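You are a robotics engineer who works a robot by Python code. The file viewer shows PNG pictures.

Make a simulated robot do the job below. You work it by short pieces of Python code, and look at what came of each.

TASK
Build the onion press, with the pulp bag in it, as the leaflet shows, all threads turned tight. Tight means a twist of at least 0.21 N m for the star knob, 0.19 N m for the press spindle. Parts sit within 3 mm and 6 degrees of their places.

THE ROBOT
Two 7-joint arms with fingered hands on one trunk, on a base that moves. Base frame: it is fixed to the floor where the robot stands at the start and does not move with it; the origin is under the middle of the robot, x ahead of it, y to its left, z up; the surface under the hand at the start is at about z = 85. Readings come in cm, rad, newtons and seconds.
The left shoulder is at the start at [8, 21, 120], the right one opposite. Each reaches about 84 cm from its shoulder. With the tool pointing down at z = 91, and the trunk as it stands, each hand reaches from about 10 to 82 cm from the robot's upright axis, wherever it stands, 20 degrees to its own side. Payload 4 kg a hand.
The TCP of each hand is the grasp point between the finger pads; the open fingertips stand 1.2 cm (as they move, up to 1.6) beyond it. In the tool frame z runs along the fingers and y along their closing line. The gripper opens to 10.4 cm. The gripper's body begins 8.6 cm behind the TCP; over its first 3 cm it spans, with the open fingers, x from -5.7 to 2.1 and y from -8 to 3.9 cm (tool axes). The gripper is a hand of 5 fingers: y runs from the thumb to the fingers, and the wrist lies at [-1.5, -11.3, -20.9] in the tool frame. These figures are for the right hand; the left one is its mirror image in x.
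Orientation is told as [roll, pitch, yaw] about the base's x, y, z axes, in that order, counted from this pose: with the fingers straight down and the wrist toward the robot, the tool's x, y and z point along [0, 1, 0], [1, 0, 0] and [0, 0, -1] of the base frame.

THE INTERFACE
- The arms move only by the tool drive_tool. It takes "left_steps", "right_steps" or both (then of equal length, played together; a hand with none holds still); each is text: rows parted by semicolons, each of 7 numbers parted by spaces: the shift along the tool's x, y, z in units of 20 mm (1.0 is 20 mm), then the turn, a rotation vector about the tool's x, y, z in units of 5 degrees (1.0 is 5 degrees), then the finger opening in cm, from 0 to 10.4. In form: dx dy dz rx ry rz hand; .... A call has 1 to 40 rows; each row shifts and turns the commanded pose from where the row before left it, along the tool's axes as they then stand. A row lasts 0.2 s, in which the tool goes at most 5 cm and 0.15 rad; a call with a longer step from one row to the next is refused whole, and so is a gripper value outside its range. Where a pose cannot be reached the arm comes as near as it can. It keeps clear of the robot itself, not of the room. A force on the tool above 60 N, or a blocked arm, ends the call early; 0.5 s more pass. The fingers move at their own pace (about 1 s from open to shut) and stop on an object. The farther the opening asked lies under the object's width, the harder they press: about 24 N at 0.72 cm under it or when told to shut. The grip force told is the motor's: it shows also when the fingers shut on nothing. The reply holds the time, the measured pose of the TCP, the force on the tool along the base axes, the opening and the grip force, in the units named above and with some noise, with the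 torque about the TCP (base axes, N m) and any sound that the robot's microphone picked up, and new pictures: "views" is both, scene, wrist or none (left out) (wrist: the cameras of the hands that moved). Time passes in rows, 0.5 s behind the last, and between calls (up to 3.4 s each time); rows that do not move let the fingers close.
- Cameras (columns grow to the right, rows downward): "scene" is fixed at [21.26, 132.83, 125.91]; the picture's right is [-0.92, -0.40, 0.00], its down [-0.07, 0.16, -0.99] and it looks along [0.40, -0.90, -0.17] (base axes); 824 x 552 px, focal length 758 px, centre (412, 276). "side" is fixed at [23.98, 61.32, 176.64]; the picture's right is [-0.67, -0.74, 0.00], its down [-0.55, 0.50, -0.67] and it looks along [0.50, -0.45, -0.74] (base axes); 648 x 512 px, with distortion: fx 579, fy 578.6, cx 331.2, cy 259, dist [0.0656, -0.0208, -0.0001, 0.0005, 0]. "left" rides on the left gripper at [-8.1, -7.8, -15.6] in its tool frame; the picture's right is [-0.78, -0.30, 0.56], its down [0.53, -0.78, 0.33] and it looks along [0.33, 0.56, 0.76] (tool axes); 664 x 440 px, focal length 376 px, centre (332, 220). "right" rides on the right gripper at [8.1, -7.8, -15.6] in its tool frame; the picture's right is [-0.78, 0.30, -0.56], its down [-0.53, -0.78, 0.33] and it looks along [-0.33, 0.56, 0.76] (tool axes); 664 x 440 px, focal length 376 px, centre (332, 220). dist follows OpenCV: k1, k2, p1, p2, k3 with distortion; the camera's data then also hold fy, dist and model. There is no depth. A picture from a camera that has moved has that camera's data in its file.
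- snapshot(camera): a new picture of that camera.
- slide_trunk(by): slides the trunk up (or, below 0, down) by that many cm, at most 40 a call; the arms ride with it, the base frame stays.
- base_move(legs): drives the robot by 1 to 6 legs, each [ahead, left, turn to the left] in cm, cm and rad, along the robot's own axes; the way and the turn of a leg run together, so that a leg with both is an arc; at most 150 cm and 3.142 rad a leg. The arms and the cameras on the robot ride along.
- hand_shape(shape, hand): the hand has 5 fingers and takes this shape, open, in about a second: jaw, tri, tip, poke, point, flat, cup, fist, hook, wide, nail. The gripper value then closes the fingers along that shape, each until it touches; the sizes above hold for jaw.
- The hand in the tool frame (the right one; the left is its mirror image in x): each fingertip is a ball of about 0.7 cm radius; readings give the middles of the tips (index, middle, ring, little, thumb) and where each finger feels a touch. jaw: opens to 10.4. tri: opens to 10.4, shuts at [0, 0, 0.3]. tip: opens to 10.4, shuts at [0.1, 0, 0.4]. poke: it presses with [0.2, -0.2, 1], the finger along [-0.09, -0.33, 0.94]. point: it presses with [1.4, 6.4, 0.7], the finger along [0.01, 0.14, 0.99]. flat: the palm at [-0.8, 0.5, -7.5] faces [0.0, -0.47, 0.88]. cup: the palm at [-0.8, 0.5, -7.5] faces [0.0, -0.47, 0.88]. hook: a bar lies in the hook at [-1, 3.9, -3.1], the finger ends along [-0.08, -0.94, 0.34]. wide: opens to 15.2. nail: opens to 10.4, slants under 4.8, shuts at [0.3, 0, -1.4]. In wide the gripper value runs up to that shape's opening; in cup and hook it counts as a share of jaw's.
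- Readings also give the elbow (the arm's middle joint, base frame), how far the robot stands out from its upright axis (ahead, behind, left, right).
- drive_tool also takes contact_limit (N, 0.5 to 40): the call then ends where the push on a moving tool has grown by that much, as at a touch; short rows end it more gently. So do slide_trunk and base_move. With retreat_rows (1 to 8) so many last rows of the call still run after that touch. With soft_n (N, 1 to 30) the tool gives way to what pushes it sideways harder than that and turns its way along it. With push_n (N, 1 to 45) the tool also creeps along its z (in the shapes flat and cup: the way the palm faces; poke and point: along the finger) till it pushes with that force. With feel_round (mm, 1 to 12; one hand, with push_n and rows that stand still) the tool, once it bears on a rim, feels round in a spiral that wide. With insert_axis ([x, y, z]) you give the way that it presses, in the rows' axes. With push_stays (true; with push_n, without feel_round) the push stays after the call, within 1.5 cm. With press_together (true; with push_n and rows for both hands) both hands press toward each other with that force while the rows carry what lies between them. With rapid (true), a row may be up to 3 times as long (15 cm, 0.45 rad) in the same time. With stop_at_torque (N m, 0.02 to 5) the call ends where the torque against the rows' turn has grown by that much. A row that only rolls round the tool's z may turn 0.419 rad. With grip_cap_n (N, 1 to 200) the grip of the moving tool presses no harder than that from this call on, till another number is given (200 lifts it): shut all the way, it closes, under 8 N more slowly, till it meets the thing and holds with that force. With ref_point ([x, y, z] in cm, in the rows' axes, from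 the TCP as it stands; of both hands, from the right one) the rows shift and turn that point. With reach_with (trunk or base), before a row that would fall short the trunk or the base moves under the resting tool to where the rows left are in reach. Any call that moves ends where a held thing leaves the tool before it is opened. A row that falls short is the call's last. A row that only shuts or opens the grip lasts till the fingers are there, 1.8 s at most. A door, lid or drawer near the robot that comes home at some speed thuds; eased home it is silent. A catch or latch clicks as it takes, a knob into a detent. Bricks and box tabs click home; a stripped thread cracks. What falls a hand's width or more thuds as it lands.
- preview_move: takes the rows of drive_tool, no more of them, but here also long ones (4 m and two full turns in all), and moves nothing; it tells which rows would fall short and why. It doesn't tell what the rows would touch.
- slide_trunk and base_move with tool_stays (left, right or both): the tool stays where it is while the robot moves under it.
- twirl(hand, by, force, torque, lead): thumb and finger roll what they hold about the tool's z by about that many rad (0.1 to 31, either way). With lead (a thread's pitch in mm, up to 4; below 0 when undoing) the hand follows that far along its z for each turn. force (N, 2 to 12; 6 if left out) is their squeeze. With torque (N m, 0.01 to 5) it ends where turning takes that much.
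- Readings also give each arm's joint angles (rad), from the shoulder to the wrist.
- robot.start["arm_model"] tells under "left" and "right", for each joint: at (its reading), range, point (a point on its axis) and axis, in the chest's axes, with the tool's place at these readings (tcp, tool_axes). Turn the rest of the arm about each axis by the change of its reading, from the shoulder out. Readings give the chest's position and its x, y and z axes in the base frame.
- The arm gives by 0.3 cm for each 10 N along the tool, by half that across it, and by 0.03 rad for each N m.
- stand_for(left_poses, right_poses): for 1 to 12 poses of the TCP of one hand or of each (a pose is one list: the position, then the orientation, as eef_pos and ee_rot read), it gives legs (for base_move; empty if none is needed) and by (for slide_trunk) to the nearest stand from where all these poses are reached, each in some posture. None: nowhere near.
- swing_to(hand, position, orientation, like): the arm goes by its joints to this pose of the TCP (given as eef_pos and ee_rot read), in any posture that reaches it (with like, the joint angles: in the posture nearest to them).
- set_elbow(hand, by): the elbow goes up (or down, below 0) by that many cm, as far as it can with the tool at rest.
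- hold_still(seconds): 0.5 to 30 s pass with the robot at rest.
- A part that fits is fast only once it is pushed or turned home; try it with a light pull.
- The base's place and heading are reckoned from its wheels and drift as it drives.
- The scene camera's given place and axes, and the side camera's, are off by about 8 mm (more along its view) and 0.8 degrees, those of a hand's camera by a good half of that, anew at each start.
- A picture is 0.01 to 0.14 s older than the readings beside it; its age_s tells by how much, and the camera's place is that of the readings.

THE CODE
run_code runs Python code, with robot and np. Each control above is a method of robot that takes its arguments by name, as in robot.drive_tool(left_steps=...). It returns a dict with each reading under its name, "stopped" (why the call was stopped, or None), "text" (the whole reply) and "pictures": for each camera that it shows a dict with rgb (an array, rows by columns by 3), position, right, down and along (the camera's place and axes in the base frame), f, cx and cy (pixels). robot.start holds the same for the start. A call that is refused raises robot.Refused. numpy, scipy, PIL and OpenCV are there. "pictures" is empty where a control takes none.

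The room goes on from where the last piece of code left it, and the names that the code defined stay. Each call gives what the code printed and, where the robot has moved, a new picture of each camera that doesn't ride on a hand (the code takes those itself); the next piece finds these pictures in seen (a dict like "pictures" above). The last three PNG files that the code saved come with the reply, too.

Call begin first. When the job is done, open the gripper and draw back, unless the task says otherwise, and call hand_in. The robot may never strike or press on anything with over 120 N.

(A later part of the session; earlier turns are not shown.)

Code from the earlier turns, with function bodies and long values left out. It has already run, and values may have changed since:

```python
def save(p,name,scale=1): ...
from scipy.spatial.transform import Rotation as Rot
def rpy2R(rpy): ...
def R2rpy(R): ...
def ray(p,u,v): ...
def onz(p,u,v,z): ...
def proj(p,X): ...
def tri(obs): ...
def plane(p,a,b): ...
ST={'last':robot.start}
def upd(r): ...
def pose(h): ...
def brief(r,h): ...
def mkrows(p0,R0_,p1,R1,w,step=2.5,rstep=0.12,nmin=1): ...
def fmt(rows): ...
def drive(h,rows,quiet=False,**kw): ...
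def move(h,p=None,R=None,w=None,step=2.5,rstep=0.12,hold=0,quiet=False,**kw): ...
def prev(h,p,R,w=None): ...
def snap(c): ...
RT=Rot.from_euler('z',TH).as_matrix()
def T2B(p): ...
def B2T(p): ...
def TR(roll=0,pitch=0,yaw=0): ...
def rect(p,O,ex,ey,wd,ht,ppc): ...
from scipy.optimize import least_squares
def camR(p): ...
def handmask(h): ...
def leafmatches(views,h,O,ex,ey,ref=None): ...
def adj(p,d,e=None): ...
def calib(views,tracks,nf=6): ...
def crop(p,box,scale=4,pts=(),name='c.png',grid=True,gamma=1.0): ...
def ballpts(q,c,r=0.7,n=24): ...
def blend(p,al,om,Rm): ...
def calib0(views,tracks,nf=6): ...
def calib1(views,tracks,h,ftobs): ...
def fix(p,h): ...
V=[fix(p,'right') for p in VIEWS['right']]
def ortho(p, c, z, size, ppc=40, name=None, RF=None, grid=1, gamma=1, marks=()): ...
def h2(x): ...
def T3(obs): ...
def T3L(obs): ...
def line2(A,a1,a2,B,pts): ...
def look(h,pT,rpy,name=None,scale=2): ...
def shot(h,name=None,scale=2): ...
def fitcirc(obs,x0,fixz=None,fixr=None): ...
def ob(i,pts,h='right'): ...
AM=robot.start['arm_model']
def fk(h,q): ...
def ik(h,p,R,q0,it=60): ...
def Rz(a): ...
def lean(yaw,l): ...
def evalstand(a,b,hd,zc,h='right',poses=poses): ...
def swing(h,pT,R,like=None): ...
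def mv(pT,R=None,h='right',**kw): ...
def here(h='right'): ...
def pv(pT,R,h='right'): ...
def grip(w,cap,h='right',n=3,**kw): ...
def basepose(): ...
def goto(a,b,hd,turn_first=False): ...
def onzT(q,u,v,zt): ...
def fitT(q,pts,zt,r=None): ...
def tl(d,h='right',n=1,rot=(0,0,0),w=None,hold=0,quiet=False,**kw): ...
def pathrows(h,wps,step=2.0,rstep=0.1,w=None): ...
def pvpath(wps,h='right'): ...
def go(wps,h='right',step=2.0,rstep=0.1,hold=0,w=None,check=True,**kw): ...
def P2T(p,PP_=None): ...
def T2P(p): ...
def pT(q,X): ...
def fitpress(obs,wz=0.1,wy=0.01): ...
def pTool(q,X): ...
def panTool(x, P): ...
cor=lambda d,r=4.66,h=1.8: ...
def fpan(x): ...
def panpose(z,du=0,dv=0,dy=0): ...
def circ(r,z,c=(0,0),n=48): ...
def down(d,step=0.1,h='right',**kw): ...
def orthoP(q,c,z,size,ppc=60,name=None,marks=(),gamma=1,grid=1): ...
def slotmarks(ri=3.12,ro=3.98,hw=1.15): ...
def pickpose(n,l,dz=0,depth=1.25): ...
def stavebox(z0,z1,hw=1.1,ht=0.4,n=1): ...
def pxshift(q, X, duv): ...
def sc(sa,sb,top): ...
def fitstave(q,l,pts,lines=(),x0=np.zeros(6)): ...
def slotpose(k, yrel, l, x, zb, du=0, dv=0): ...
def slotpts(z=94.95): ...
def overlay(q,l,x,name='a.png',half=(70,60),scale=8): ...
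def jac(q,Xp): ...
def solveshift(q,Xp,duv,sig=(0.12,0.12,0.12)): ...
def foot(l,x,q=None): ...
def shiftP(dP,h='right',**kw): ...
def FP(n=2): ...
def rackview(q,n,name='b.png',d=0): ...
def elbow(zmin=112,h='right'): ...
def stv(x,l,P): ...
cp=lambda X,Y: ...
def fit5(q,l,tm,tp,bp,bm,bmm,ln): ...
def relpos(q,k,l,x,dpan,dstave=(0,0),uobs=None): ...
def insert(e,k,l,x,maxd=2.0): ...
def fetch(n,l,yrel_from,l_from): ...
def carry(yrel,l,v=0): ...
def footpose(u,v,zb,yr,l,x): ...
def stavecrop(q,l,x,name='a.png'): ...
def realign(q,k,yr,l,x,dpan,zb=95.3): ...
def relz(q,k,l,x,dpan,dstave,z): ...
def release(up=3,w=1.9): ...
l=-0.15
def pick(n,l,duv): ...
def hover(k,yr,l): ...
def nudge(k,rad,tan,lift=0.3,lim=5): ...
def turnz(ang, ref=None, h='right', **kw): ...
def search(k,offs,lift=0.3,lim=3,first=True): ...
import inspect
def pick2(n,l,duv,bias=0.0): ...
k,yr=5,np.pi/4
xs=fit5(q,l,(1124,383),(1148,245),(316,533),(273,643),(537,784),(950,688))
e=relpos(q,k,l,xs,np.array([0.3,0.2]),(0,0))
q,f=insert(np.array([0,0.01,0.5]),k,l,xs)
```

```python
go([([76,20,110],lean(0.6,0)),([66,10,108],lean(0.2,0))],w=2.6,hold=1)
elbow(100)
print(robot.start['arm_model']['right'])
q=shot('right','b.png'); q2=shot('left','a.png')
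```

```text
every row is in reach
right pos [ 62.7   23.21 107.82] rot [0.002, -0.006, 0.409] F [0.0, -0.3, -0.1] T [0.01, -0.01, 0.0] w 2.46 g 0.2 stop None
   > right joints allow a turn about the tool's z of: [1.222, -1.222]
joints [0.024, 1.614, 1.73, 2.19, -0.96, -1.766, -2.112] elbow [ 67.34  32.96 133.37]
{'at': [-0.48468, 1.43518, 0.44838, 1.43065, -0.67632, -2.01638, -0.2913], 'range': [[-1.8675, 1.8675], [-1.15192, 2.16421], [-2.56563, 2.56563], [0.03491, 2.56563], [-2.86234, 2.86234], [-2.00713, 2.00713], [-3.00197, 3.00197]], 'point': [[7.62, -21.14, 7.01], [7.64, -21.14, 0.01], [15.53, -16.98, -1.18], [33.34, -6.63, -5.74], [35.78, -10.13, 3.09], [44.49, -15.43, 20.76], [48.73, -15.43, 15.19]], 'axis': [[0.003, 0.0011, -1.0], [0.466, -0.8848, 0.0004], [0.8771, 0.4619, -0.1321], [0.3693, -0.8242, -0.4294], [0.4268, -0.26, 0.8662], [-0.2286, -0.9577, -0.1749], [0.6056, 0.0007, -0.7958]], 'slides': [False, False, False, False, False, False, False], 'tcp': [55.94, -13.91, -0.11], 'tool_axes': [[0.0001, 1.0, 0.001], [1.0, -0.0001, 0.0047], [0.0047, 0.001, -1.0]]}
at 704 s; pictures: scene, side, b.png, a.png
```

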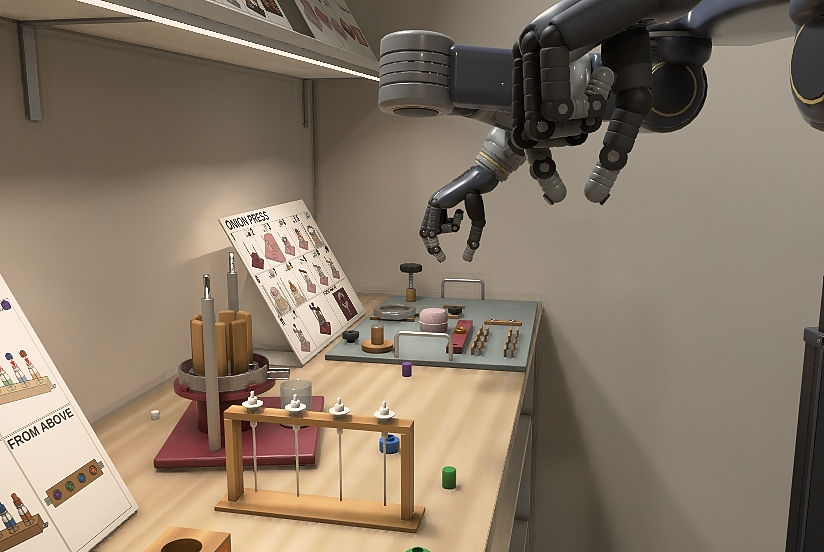

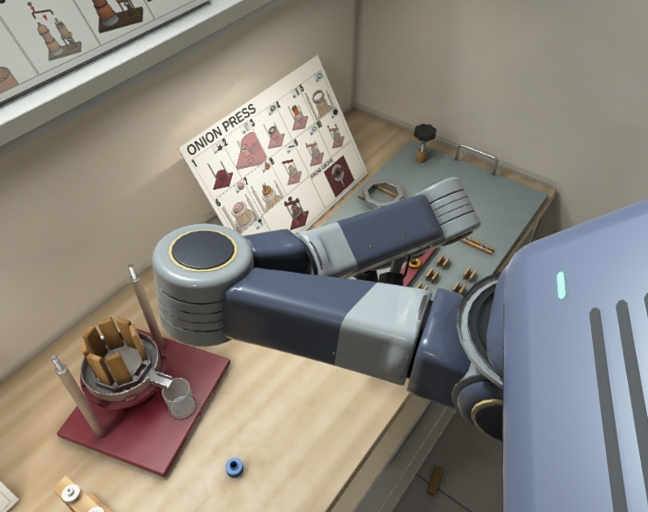

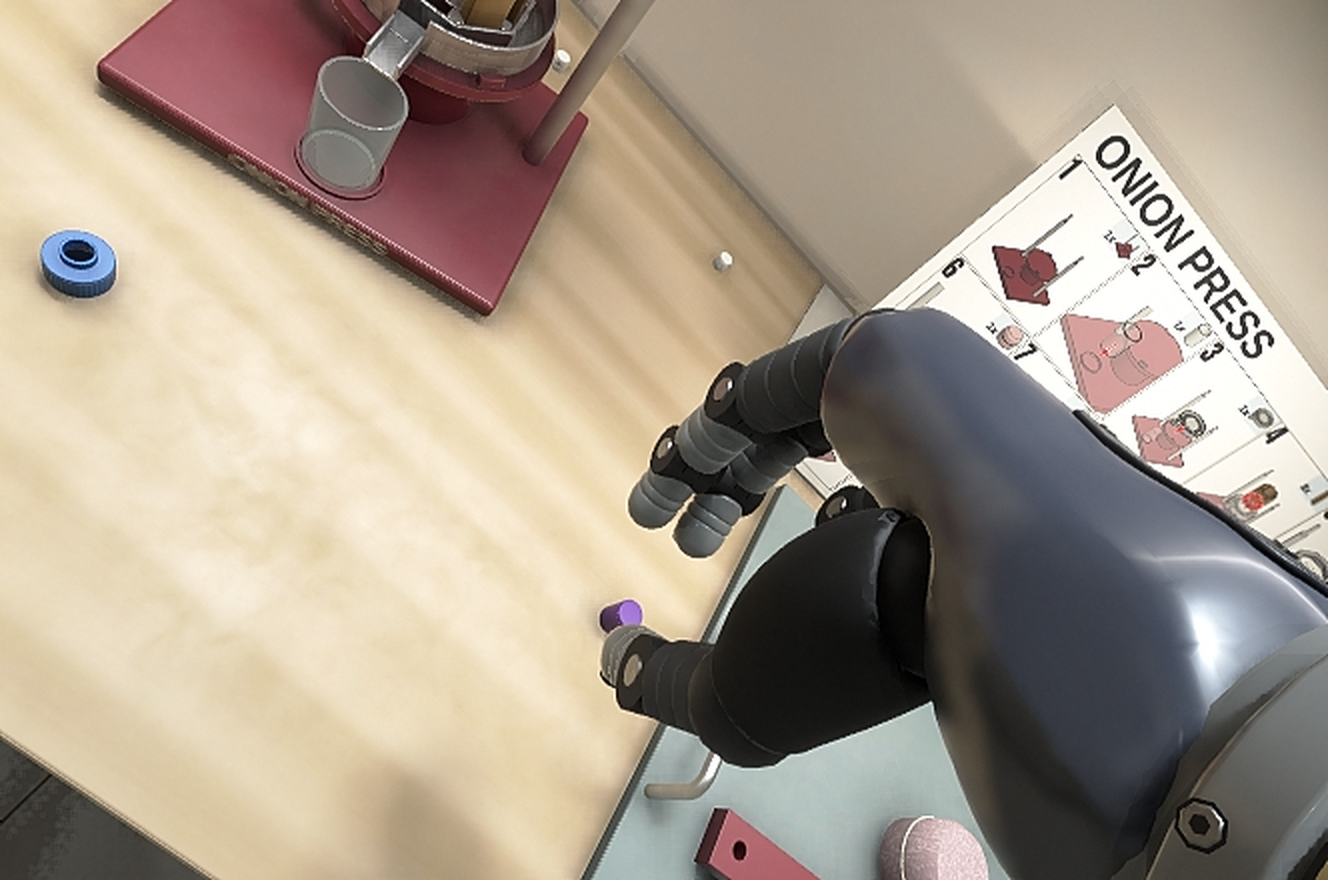

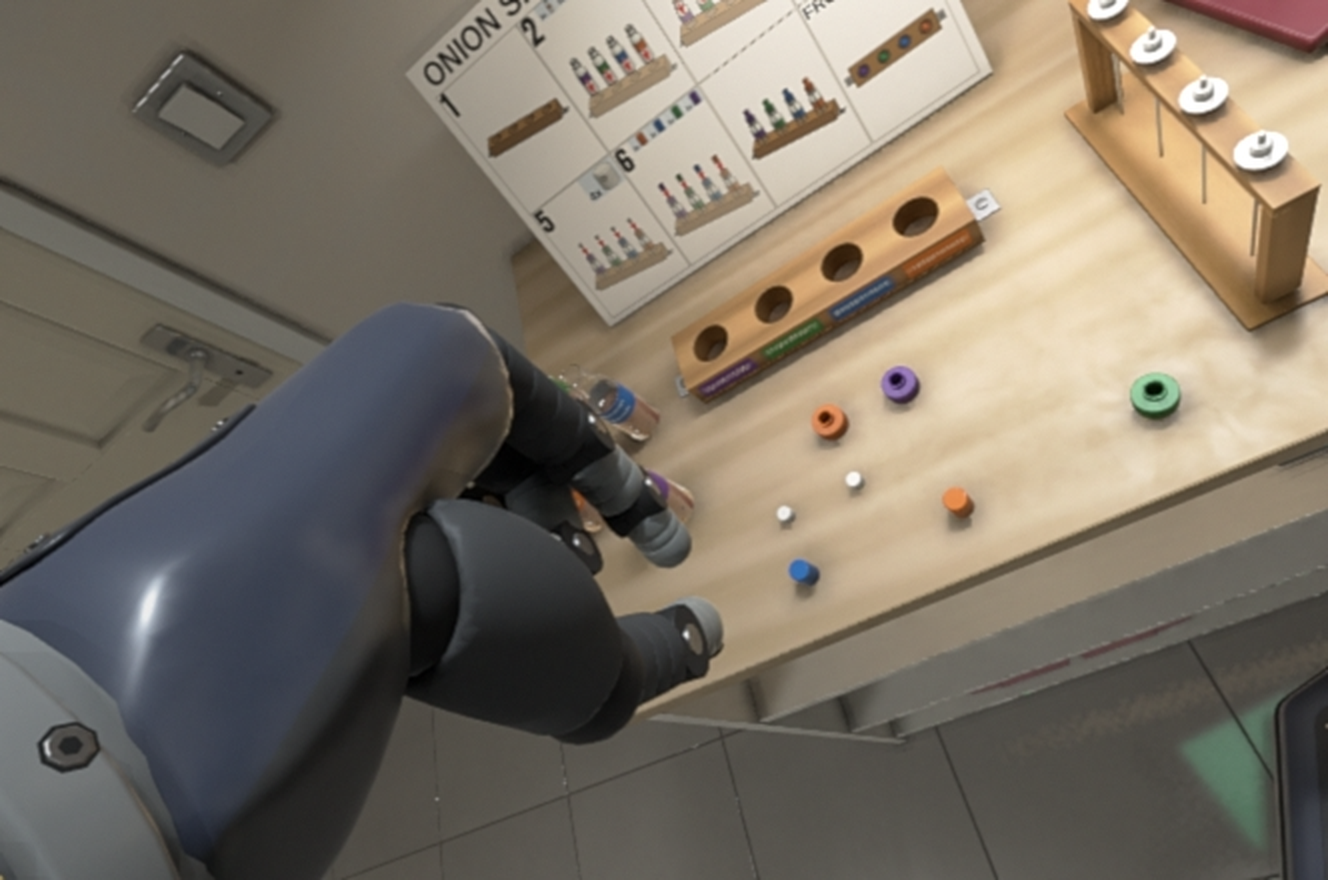

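```python
r=goto(3,8,0.0)
print(r['stands out'],here('right'),here('left'))
q=shot('right','b.png')
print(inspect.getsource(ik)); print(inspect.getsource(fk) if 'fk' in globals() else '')
```

```text
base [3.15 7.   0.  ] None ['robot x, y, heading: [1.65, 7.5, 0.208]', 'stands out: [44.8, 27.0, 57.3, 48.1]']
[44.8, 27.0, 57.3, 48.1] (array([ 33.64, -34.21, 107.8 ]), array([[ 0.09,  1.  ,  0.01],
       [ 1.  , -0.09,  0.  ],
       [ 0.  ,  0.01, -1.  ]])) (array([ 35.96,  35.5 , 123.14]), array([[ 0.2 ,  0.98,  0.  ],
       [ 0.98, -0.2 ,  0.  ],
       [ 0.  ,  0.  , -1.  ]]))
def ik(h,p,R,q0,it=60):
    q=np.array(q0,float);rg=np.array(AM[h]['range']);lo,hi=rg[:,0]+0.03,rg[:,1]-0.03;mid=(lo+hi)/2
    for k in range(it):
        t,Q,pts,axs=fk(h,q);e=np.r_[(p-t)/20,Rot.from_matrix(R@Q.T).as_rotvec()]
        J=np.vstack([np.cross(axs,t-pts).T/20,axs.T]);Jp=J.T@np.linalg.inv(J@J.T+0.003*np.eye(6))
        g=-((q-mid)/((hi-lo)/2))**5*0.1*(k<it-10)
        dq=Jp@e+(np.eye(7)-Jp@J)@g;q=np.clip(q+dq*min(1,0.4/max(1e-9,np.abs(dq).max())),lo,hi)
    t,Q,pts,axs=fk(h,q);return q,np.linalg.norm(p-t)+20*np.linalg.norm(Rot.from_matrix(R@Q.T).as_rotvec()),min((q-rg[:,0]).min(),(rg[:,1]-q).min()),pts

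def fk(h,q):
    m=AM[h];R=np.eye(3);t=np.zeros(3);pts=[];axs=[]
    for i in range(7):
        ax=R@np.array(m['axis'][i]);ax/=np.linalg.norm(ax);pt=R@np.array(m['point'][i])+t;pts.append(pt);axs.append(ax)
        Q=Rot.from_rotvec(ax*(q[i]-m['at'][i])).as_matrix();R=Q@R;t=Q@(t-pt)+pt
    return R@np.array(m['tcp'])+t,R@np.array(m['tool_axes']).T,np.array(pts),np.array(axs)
at 708 s; pictures: scene, side, b.png
```

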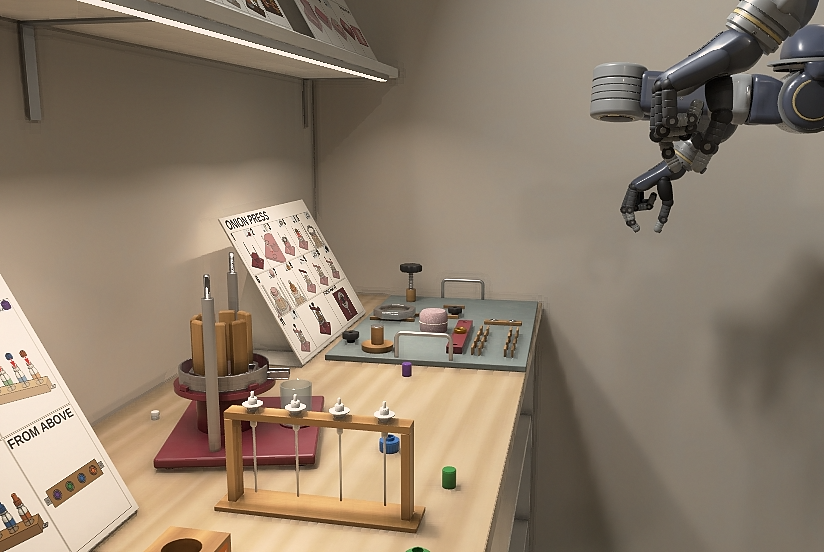

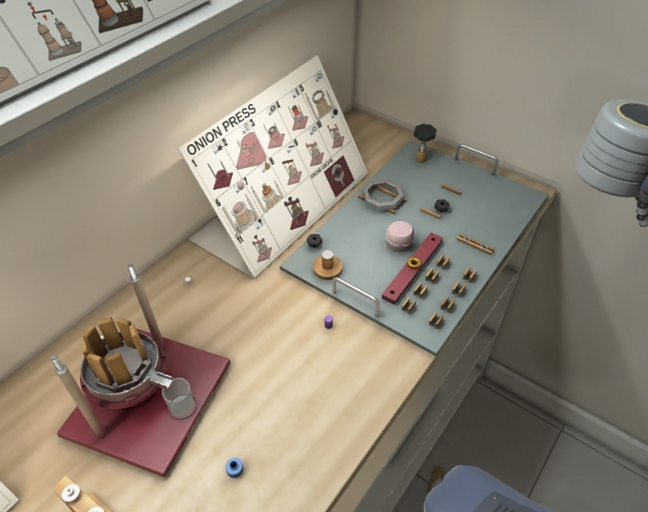

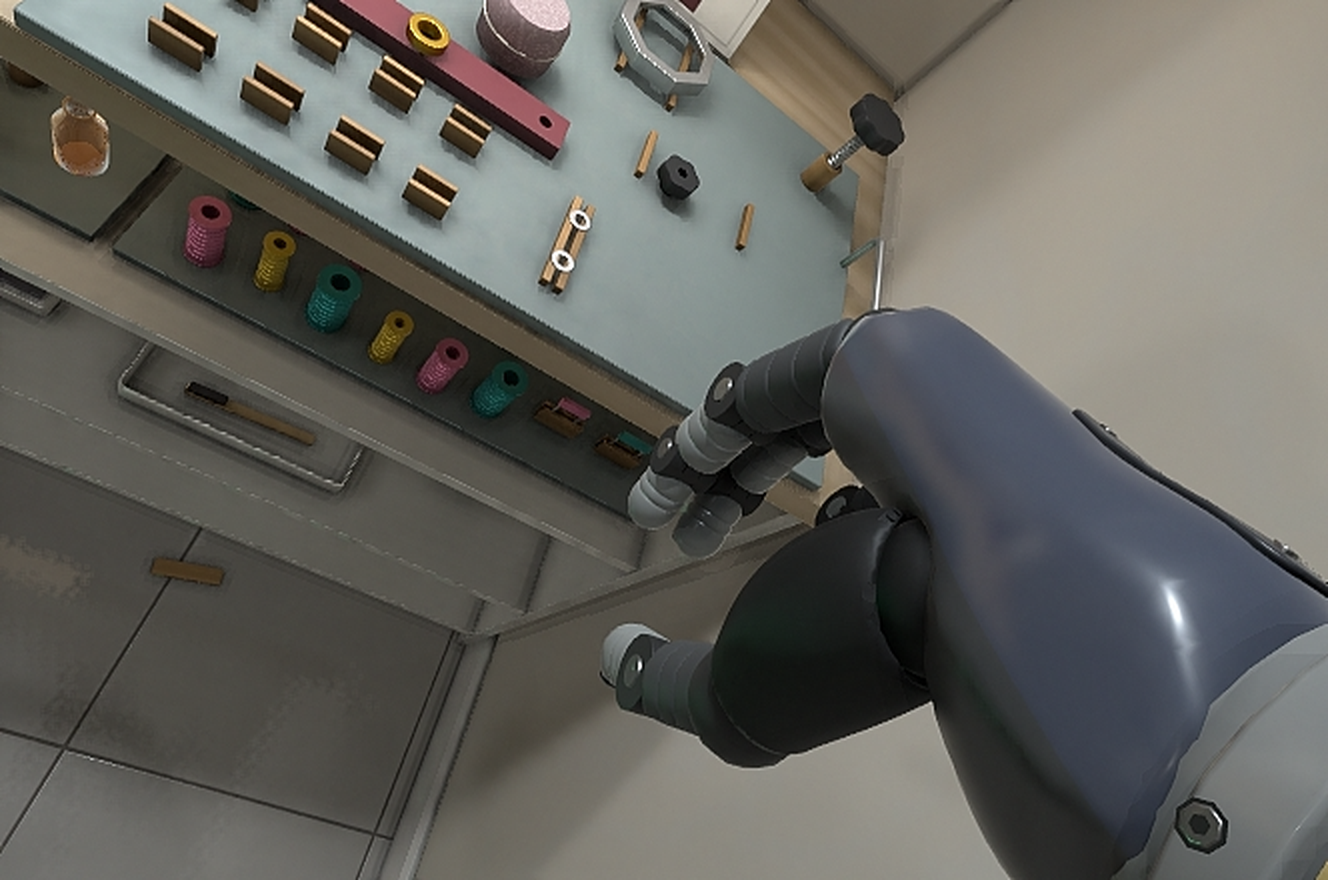

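```python
q=V[-1]
for uv in [(152,566),(223,576),(10,450),(200,527),(460,632)]:
    print(uv,B2T(onz(q,*h2(uv),0.5)))
def post(a,b,hd,zc,p,R,h='right',seeds=([-0.8,1.4,0.5,1.6,-0.9,-1.5,-0.3],[0.3,1.4,0.9,1.2,-1.2,-1.2,0],[0,0.5,0.3,1.2,0,-1,0],[0.5,0.3,-0.8,1.5,0.5,-1,0],[0.5,0.6,0.8,1.5,-0.5,-1,0],[0,0.2,0,1.5,0,0.5,0])):
    pc_=Rz(-hd)@(np.array(p,float)-[a,b,zc]);Rc=Rz(-hd)@R
    for q0 in seeds:
        qq,e,m,pts=ik(h,pc_,Rc,q0,60)
        if e<0.3: print('  ',qq.round(2),'m %.2f'%m,'elb',(Rz(hd)@pts[3]+[a,b,zc]).round(0),'wr',(Rz(hd)@pts[5]+[a,b,zc]).round(0))
for zc in (64,72):
  for l1 in (-0.4,-0.7):
    print(zc,l1);post(3.15,7,0,zc,[50.8,-17,1],lean(0.23,l1))
for st in [(25,41,0.3),(23,15,0.25),(15,10,0)]:
  for l2 in (0.87,1.17):
    print(st,l2);post(*st,125,[59,-9.8,93.5],lean(-np.pi/2,l2))
```

```text
(152, 566) [ 50.86 -16.     0.5 ]
(223, 576) [ 52.97 -24.43   0.5 ]
(10, 450) [58.21  5.63  0.5 ]
(200, 527) [ 58.14 -18.53   0.5 ]
(460, 632) [ 58.06 -59.87   0.5 ]
64 -0.4
   [-0.98  0.15  1.16  0.98 -0.48 -0.32 -0.2 ] m 0.89 elb [ 11. -10.  34.] wr [ 38. -13.  21.]
   [-1.1   0.26  1.49  0.98 -0.36 -0.28 -0.53] m 0.76 elb [12. -7. 35.] wr [ 38. -13.  21.]
   [-0.16  0.08  0.13  0.98 -0.54 -0.38  0.09] m 0.94 elb [ 11. -14.  34.] wr [ 38. -13.  21.]
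   [ 0.67  0.11 -0.84  0.98 -0.55 -0.42  0.26] m 0.94 elb [ 11. -16.  34.] wr [ 38. -13.  21.]
   [-0.25  0.08  0.24  0.98 -0.54 -0.37  0.07] m 0.94 elb [ 11. -14.  34.] wr [ 38. -13.  21.]
   [-0.27  0.08  0.26  0.98 -0.54 -0.37  0.07] m 0.94 elb [ 11. -13.  34.] wr [ 38. -13.  21.]
64 -0.7
   [-0.92  0.16  0.9   0.83 -1.5  -0.48  0.76] m 0.79 elb [ 12. -10.  34.] wr [37. -8. 18.]
   [-0.89  0.15  0.85  0.83 -1.48 -0.48  0.76] m 0.79 elb [ 12. -11.  34.] wr [37. -8. 18.]
   [-0.28  0.11  0.05  0.83 -1.31 -0.57  0.79] m 0.79 elb [ 12. -14.  34.] wr [37. -8. 18.]
   [ 0.45  0.16 -0.93  0.83 -1.11 -0.67  0.86] m 0.79 elb [ 14. -17.  34.] wr [37. -8. 18.]
   [-0.21  0.11 -0.05  0.83 -1.29 -0.58  0.8 ] m 0.79 elb [ 12. -14.  34.] wr [37. -8. 18.]
72 -0.4
   [-0.47  0.43  1.45  0.4  -0.88  0.13 -0.54] m 0.36 elb [21. -7. 45.] wr [ 38. -13.  21.]
   [-0.44  0.39  1.21  0.4  -0.4   0.11 -0.82] m 0.36 elb [20. -8. 44.] wr [ 38. -13.  21.]
   [-0.47  0.45  1.56  0.4  -1.07  0.15 -0.46] m 0.36 elb [22. -6. 45.] wr [ 38. -13.  21.]
   [ 0.18  0.31 -0.55  0.4  -1.4  -0.26  1.34] m 0.36 elb [ 18. -16.  43.] wr [ 38. -13.  21.]
   [-0.02  0.29 -0.05  0.4  -1.7  -0.2   1.34] m 0.36 elb [ 18. -14.  43.] wr [ 38. -13.  21.]
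   [ 0.01  0.29 -0.12  0.4  -1.66 -0.21  1.33] m 0.36 elb [ 18. -14.  43.] wr [ 38. -13.  21.]
72 -0.7
(25, 41, 0.3) 0.87
   [-0.07  0.41  2.08  2.    0.53 -1.25 -0.  ] m 0.49 elb [50. 29. 98.] wr [ 42.   2. 106.]
   [ 0.13  0.6   2.04  2.    0.45 -1.35 -0.2 ] m 0.53 elb [ 56.  28. 101.] wr [ 42.   2. 106.]
   [ 0.35 -0.41  1.06  2.    0.64 -0.78  0.79] m 0.56 elb [26. 26. 98.] wr [ 42.   2. 106.]
   [ 1.04 -0.19  0.59  2.    0.65 -0.95  0.48] m 0.56 elb [34. 29. 96.] wr [ 42.   2. 106.]
   [ 0.48 -0.34  1.    2.    0.65 -0.83  0.69] m 0.56 elb [28. 27. 97.] wr [ 42.   2. 106.]
(25, 41, 0.3) 1.17
   [ 0.04  0.47  2.22  1.86  0.87 -1.33 -0.18] m 0.35 elb [52. 29. 99.] wr [ 39.   2. 100.]
   [ 0.16  0.55  2.19  1.86  0.81 -1.4  -0.25] m 0.38 elb [ 55.  27. 100.] wr [ 39.   2. 100.]
   [ 0.32 -0.61  0.96  1.86  1.27 -0.33  0.49] m 0.54 elb [ 20.  25. 101.] wr [ 39.   2. 100.]
   [ 0.96 -0.29  0.69  1.86  1.2  -0.73  0.22] m 0.71 elb [31. 30. 97.] wr [ 39.   2. 100.]
   [ 0.5  -0.48  0.93  1.86  1.26 -0.49  0.37] m 0.67 elb [24. 28. 99.] wr [ 39.   2. 100.]
   [-0.07 -0.99  0.88  1.86  2.03  0.14  0.1 ] m 0.16 elb [ 14.  15. 110.] wr [ 39.   2. 100.]
(23, 15, 0.25) 0.87
   [-0.12 -0.76 -0.13  2.3  -1.1  -1.28  2.52] m 0.27 elb [ 15. -12. 105.] wr [ 42.   2. 106.]
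   [ 0.31 -0.83 -0.29  2.3  -1.18 -0.99  2.38] m 0.27 elb [ 12.  -3. 106.] wr [ 42.   2. 106.]
   [ 0.36 -0.84 -0.31  2.3  -1.19 -0.96  2.36] m 0.27 elb [ 12.  -2. 106.] wr [ 42.   2. 106.]
   [ 0.03 -0.78 -0.19  2.3   2.01  1.18 -0.67] m 0.27 elb [ 14.  -9. 105.] wr [ 42.   2. 106.]
(23, 15, 0.25) 1.17
   [ 0.68 -1.01 -0.28  2.13  1.21  0.48  0.04] m 0.14 elb [ 11.   7. 111.] wr [ 39.   2. 100.]
   [-0.11 -0.86 -0.16  2.13  1.67  1.13 -0.07] m 0.29 elb [ 13. -12. 107.] wr [ 39.   2. 100.]
(15, 10, 0) 0.87
   [-1.02 -0.11  0.41  1.96 -0.96 -1.59  2.34] m 0.42 elb [ 19. -15.  95.] wr [ 42.   2. 106.]
   [-1.71  1.16  2.15  1.96 -1.76 -0.36  2.04] m 0.16 elb [ 17.  16. 114.] wr [ 42.   2. 106.]
   [-0.44 -0.1  -0.13  1.96 -1.   -1.53  2.31] m 0.47 elb [ 18. -14.  95.] wr [ 42.   2. 106.]
   [ 1.05 -0.59 -1.18  1.96 -1.34 -0.99  2.07] m 0.56 elb [ 12.   3. 100.] wr [ 42.   2. 106.]
   [-0.5  -0.1  -0.07  1.96 -1.   -1.54  2.31] m 0.47 elb [ 18. -14.  95.] wr [ 42.   2. 106.]
   [-0.39 -0.11 -0.17  1.96  2.14  1.53 -0.84] m 0.48 elb [ 18. -13.  95.] wr [ 42.   2. 106.]
(15, 10, 0) 1.17
   [-0.88 -0.24  0.17  1.87 -1.2  -1.42  2.78] m 0.23 elb [ 17. -18.  96.] wr [ 39.   2. 100.]
   [-1.61  1.25  2.43  1.87 -0.75  0.32  1.21] m 0.13 elb [ 20.  18. 117.] wr [ 39.   2. 100.]
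   [-0.05 -0.28 -0.47  1.87 -1.34 -1.22  2.71] m 0.29 elb [ 13. -13.  97.] wr [ 39.   2. 100.]
   [ 1.32 -1.07 -0.82  1.87  0.33  0.26  0.29] m 0.08 elb [ 15.  15. 112.] wr [ 39.   2. 100.]
   [-0.03 -0.28 -0.49  1.87 -1.34 -1.22  2.71] m 0.29 elb [ 13. -12.  97.] wr [ 39.   2. 100.]
   [-0.33 -0.25 -0.26  1.87  1.86  1.3  -0.41] m 0.69 elb [ 14. -15.  96.] wr [ 39.   2. 100.]
at 708 s; pictures: none, as the robot has not moved
```

```python
r=go([([36,-28,95],lean(0.1,-0.1)),([38,-20,82],lean(0.2,-0.3))],hold=1)
print(r['right_joint angles'],B2T(r['right_elbow']),r['stands out'],r['chest position'],B2T(r['left_elbow']))
q=shot('right','b.png')
```

```text
every row is in reach
right pos [ 41.35 -11.92  82.06] rot [-0.299, 0.002, 0.406] F [0.1, 0.5, 0.2] T [-0.01, 0.01, 0.01] w 2.46 g 0.1 stop None
   > right joints allow a turn about the tool's z of: [0.0, -2.443]
[-0.986, 0.997, 2.557, 1.861, 0.262, -1.007, -2.244] [ 24.67   8.54 116.8 ] [40.6, 27.0, 57.4, 31.2] [1.89, 8.06, 131.55] [  9.83  57.92 126.41]
at 712 s; pictures: scene, side, b.png
```

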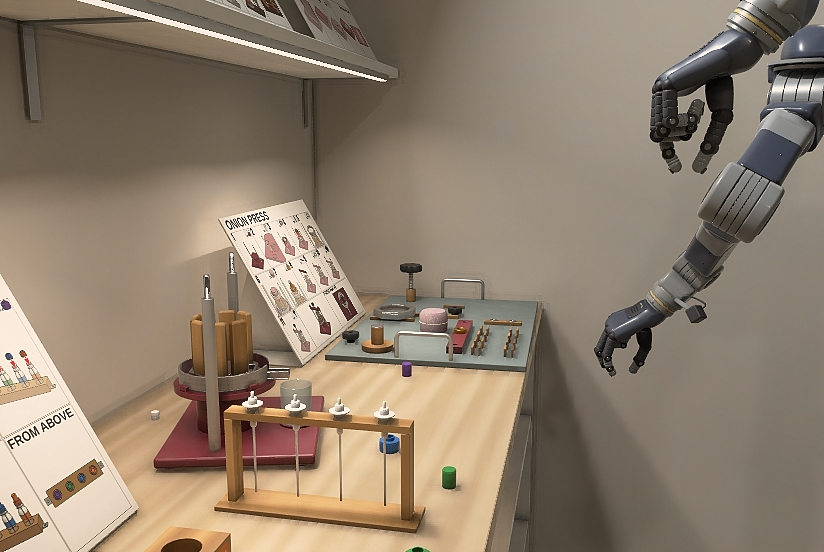

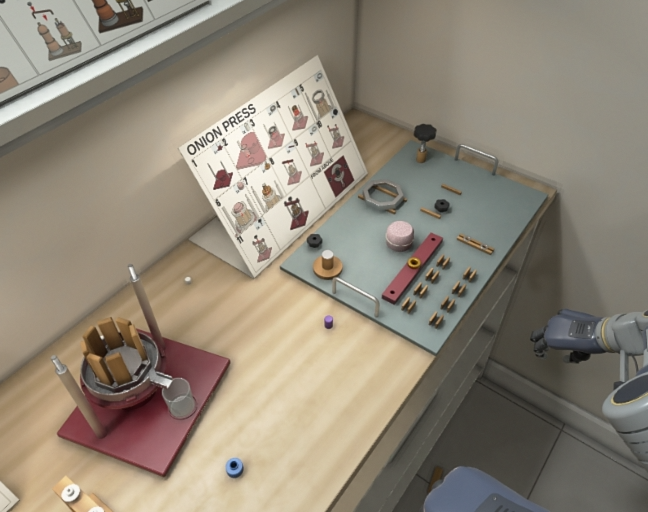

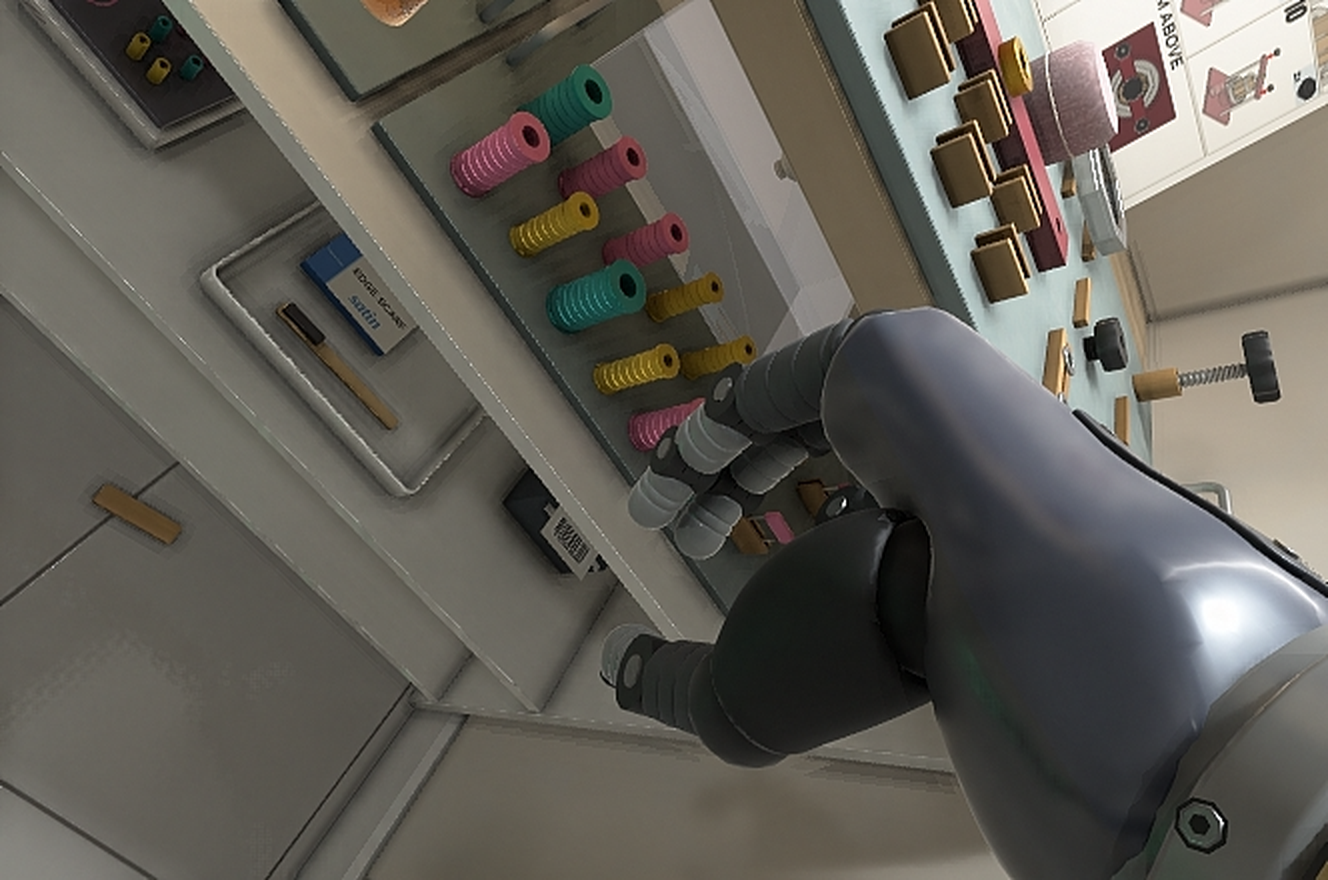

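```python
r=upd(robot.set_elbow(hand='right',by=-25))
print(r['right_joint angles'],B2T(r['right_elbow']),r['stands out'],r['stopped'],here('right')[0])
```

```text
[-1.552, 0.703, 2.548, 1.855, 0.283, -0.862, -1.632] [ 10.59   6.72 109.9 ] [40.6, 27.0, 57.4, 31.2] None [ 37.94 -20.23  82.17]
at 713 s; pictures: scene, side
```

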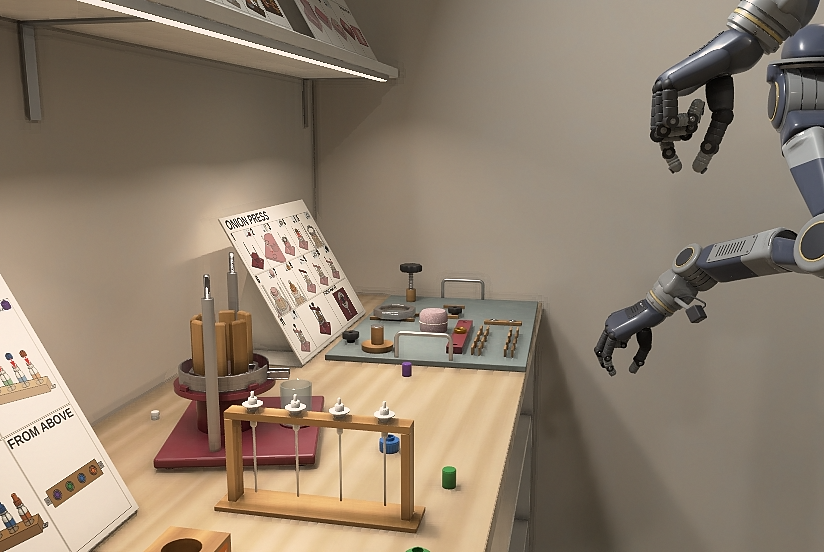

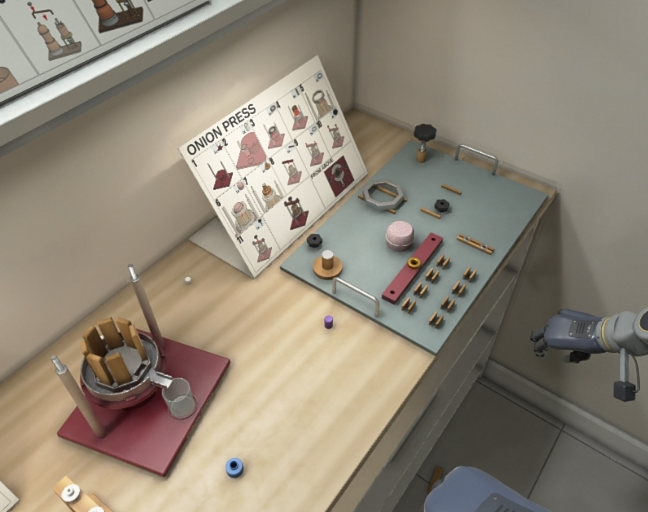

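```python
def chestT():
    r=ST['last'];return B2T(np.array(r['chest position'])),RT.T@np.array(r['chest axes']).T
def iks(p,R,seeds,h='right'):
    c,Rc=chestT();out=[]
    for q0 in seeds:
        qq,e,m,pts=ik(h,Rc.T@(np.array(p,float)-c),Rc.T@R,q0,60)
        if e<0.3: out.append(qq);print(qq.round(2),'m %.2f'%m,'elb',(Rc@pts[3]+c).round(0),'wr',(Rc@pts[5]+c).round(0))
    return out
def simswing(q1,h='right'):
    c,Rc=chestT();q0=np.array(ST['last'][h+'_joint angles'])
    for s in np.linspace(0,1,9):
        t,Q,pts,axs=fk(h,q0+s*(q1-q0));print('%.2f'%s,(Rc@t+c).round(0),'elb',(Rc@pts[3]+c).round(0),'wr',(Rc@pts[5]+c).round(0))
sol=iks([36,-22,80],lean(0.2,-0.3),[[0.8,0.5,-1.0,1.5,0.5,-0.8,0.3],[0.3,0.2,-0.5,1.6,0,-0.8,0],[1.2,0.8,-1.5,1.7,0.8,-0.8,0.5],[0,0,0,1.6,0,-0.8,0]])
simswing(sol[0])
```

```text
[ 0.93 -0.5  -0.26  1.79  0.36 -0.73 -1.25] m 0.65 elb [  1.  -1. 106.] wr [ 24. -20. 100.]
[ 0.49 -0.47 -0.03  1.79  0.28 -0.66 -0.93] m 0.68 elb [ -3.  -7. 106.] wr [ 24. -20. 100.]
[ 0.07 -0.49  0.19  1.79  0.18 -0.62 -0.61] m 0.66 elb [ -5. -12. 106.] wr [ 24. -20. 100.]
0.00 [ 38. -20.  82.] elb [ 10.   7. 110.] wr [ 26. -18. 103.]
0.12 [ 46. -29.  90.] elb [ 15.   3. 107.] wr [ 30. -23. 107.]
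0.25 [ 49. -37.  96.] elb [ 17.  -3. 104.] wr [ 32. -28. 110.]
0.38 [ 49. -42. 100.] elb [ 16.  -8. 103.] wr [ 32. -31. 113.]
0.50 [ 47. -45. 100.] elb [ 13. -11. 102.] wr [ 31. -33. 112.]
0.62 [ 43. -45.  95.] elb [  8. -12. 102.] wr [ 29. -33. 110.]
0.75 [ 39. -41.  89.] elb [  4. -10. 103.] wr [ 26. -31. 106.]
0.88 [ 36. -33.  83.] elb [  1.  -6. 104.] wr [ 24. -26. 103.]
1.00 [ 36. -22.  80.] elb [  1.  -1. 106.] wr [ 24. -20. 100.]
at 713 s; pictures: none, as the robot has not moved
```

```python
def ike(p,R,elb,q0,h='right',stand=None):
    c,Rc=chestT() if stand is None else (np.array([stand[0],stand[1],stand[3]],float),Rz(stand[2]))
    rg=np.array(AM[h]['range']);lo,hi=rg[:,0]+0.05,rg[:,1]-0.05
    def f(q):
        t,Q,pts,axs=fk(h,q);return np.r_[(Rc@t+c-p)*5,Rot.from_matrix(Rc@Q@R.T).as_rotvec()*100,(Rc@pts[3]+c-elb)*0.05]
    s=least_squares(f,np.clip(q0,lo+.01,hi-.01),bounds=(lo,hi));qq=s.x;t,Q,pts,axs=fk(h,qq)
    print(qq.round(2),'err %.2f'%np.linalg.norm(s.fun[:6]/5),'m %.2f'%min((qq-rg[:,0]).min(),(rg[:,1]-qq).min()),'elb',(Rc@pts[3]+c).round(0),'wr',(Rc@pts[5]+c).round(0));return qq
for elb in ([5,-38,110],[20,-38,112]):
  for q0 in ([0,0.5,0,1.8,0,-0.8,0],[-1.5,0.5,1,1.8,0,-0.8,0],[1.5,0.5,-1.5,1.8,0,-0.8,0]):
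    qq=ike(np.array([36,-22,80.]),lean(0.2,-0.3),np.array(elb),q0)
for elb in ([15,-30,40],[25,-20,45]):
  for q0 in ([0,0.5,0,1.8,0,-0.8,0],[-1.5,0.5,1,1.8,0,-0.8,0],[1.5,0.5,-1.5,1.8,0,-0.8,0]):
    qq=ike(np.array([51,-17,1.]),lean(0.23,-0.5),np.array(elb),q0,stand=(3.15,7,0,63))
```

```text
[-1.3  -0.89  0.55  1.79 -0.34 -0.71  0.93] err 0.00 m 0.26 elb [  4. -37. 114.] wr [ 24. -20. 100.]
[-1.3  -0.89  0.55  1.79 -0.34 -0.71  0.93] err 0.00 m 0.26 elb [  4. -37. 114.] wr [ 24. -20. 100.]
[ 1.82  0.88 -2.52  1.79 -0.17 -0.72  0.78] err 1.31 m 0.05 elb [  4. -37. 114.] wr [ 26. -20. 101.]
[-1.75 -1.1   0.44  1.79 -0.4  -0.87  1.5 ] err 0.00 m 0.05 elb [ 15. -41. 120.] wr [ 24. -20. 100.]
[-1.75 -1.1   0.44  1.79 -0.4  -0.87  1.5 ] err 0.00 m 0.05 elb [ 15. -41. 120.] wr [ 24. -20. 100.]
[ 1.82  0.88 -2.52  1.79 -0.17 -0.72  0.78] err 1.31 m 0.05 elb [  4. -37. 114.] wr [ 26. -20. 101.]
[ 0.89  0.5  -1.89  0.99 -0.47 -0.73  1.01] err 0.00 m 0.67 elb [ 19. -27.  37.] wr [ 38. -11.  20.]
[ 0.89  0.5  -1.89  0.99 -0.47 -0.73  1.01] err 0.00 m 0.67 elb [ 19. -27.  37.] wr [ 38. -11.  20.]
[ 0.89  0.5  -1.89  0.99 -0.47 -0.73  1.01] err 0.00 m 0.67 elb [ 19. -27.  37.] wr [ 38. -11.  20.]
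[ 0.58  0.81 -2.34  0.99 -0.12 -0.85  1.51] err 0.00 m 0.22 elb [ 29. -28.  43.] wr [ 38. -11.  20.]
[ 0.58  0.81 -2.34  0.99 -0.12 -0.85  1.51] err 0.00 m 0.22 elb [ 29. -28.  43.] wr [ 38. -11.  20.]
[ 0.58  0.81 -2.34  0.99 -0.12 -0.85  1.51] err 0.00 m 0.22 elb [ 29. -28.  43.] wr [ 38. -11.  20.]
at 713 s; pictures: none, as the robot has not moved
```

```python
r=go([([43,-18,75],lean(0.23,-0.4))],hold=1)
print(r['right_joint angles'],B2T(r['right_elbow']),r['stands out'],r['chest position'])
r=upd(robot.set_elbow(hand='right',by=-10))
print(r['right_joint angles'],B2T(r['right_elbow']),r['stands out'],r['stopped'],here('right')[0])
```

```text
every row is in reach
right pos [45.74 -8.77 74.91] rot [-0.405, -0.001, 0.441] F [0.7, 0.0, -0.1] T [0.03, -0.02, 0.03] w 2.46 g 0.0 stop None
   > right joints allow a turn about the tool's z of: [5.585, -0.873]
[-1.475, 0.637, 2.402, 1.489, 0.311, -0.503, -1.749] [ 11.73   5.32 108.67] [45.5, 27.0, 57.4, 28.8] [1.79, 8.03, 131.48]
[-1.782, 0.489, 2.423, 1.485, 0.133, -0.45, -1.278] [  6.79   1.11 105.78] [45.5, 27.0, 57.4, 29.0] None [ 43.   -17.99  74.91]
at 716 s; pictures: scene, side
```

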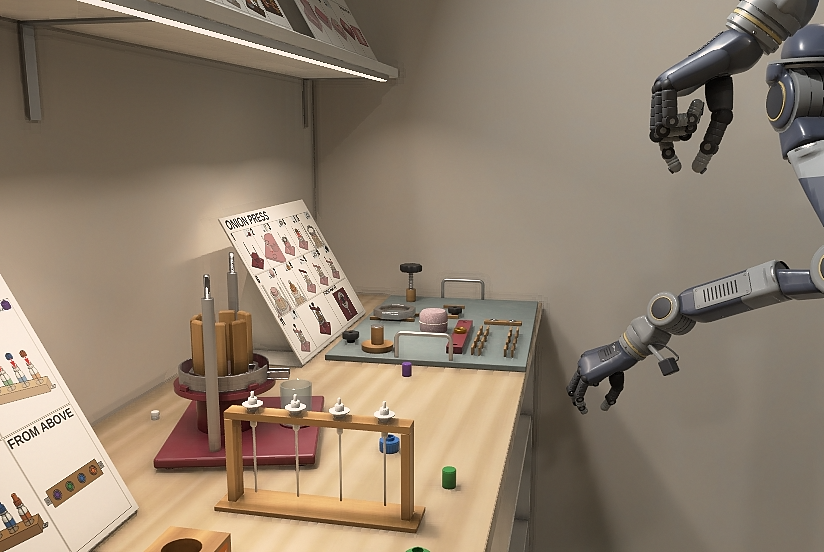

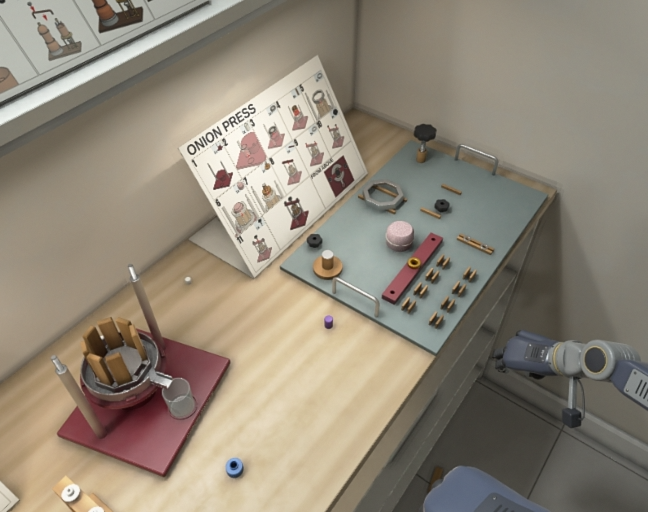

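```python
qq=ike(np.array([41,-18,75.]),lean(0.23,-0.4),np.array([3,-14,103]),[0,0,0,1.5,-0.3,-0.3,0])
simswing(qq)
```

```text
[-0.04 -0.32  0.04  1.52 -0.34 -0.5  -0.12] err 0.00 m 0.83 elb [ -0. -14. 104.] wr [ 28. -14.  95.]
0.00 [ 43. -18.  75.] elb [  7.   1. 106.] wr [ 30. -14.  95.]
0.12 [ 50. -21.  80.] elb [ 10.  -1. 104.] wr [ 35. -16.  98.]
0.25 [ 55. -24.  85.] elb [ 11.  -4. 103.] wr [ 38. -18. 101.]
0.38 [ 57. -26.  87.] elb [ 12.  -8. 102.] wr [ 39. -20. 102.]
0.50 [ 57. -28.  88.] elb [ 11. -11. 102.] wr [ 39. -21. 103.]
0.62 [ 55. -28.  86.] elb [  9. -14. 102.] wr [ 38. -21. 102.]
0.75 [ 51. -27.  83.] elb [  6. -15. 102.] wr [ 36. -20.  99.]
0.88 [ 46. -24.  79.] elb [  3. -15. 103.] wr [ 32. -18.  97.]
1.00 [ 41. -18.  75.] elb [ -0. -14. 104.] wr [ 28. -14.  95.]
at 716 s; pictures: none, as the robot has not moved
```

```python
r=go([([44,-18,73],lean(0.23,-0.4))],hold=1)
for by in (-30,-22):
    r=upd(robot.slide_trunk(by=by,contact_limit=8))
    print(r['stopped'],here('right')[0],here('left')[0],r['right_joint angles'],B2T(r['right_elbow']),r['trunk travel left (down, up)'])
q=shot('right','b.png'); q2=shot('left','a.png')
```

```text
every row is in reach
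right pos [46.77 -8.53 72.95] rot [-0.396, 0.002, 0.437] F [1.0, -0.8, -0.7] T [0.01, 0.0, 0.01] w 2.46 g 0.1 stop None
   > right joints allow a turn about the tool's z of: [5.585, -1.047]
None [ 44.04 -17.88  43.02] [36.   35.55 93.16] [-1.677, 0.459, 2.342, 1.384, 0.152, -0.412, -1.312] [ 8.19  0.7  75.34] [-39.1, 44.9]
None [ 43.98 -18.05  20.95] [35.91 35.59 71.13] [-1.682, 0.456, 2.344, 1.384, 0.152, -0.412, -1.307] [ 7.94  0.63 53.54] [-17.1, 66.9]
at 752 s; pictures: scene, side, b.png, a.png
```

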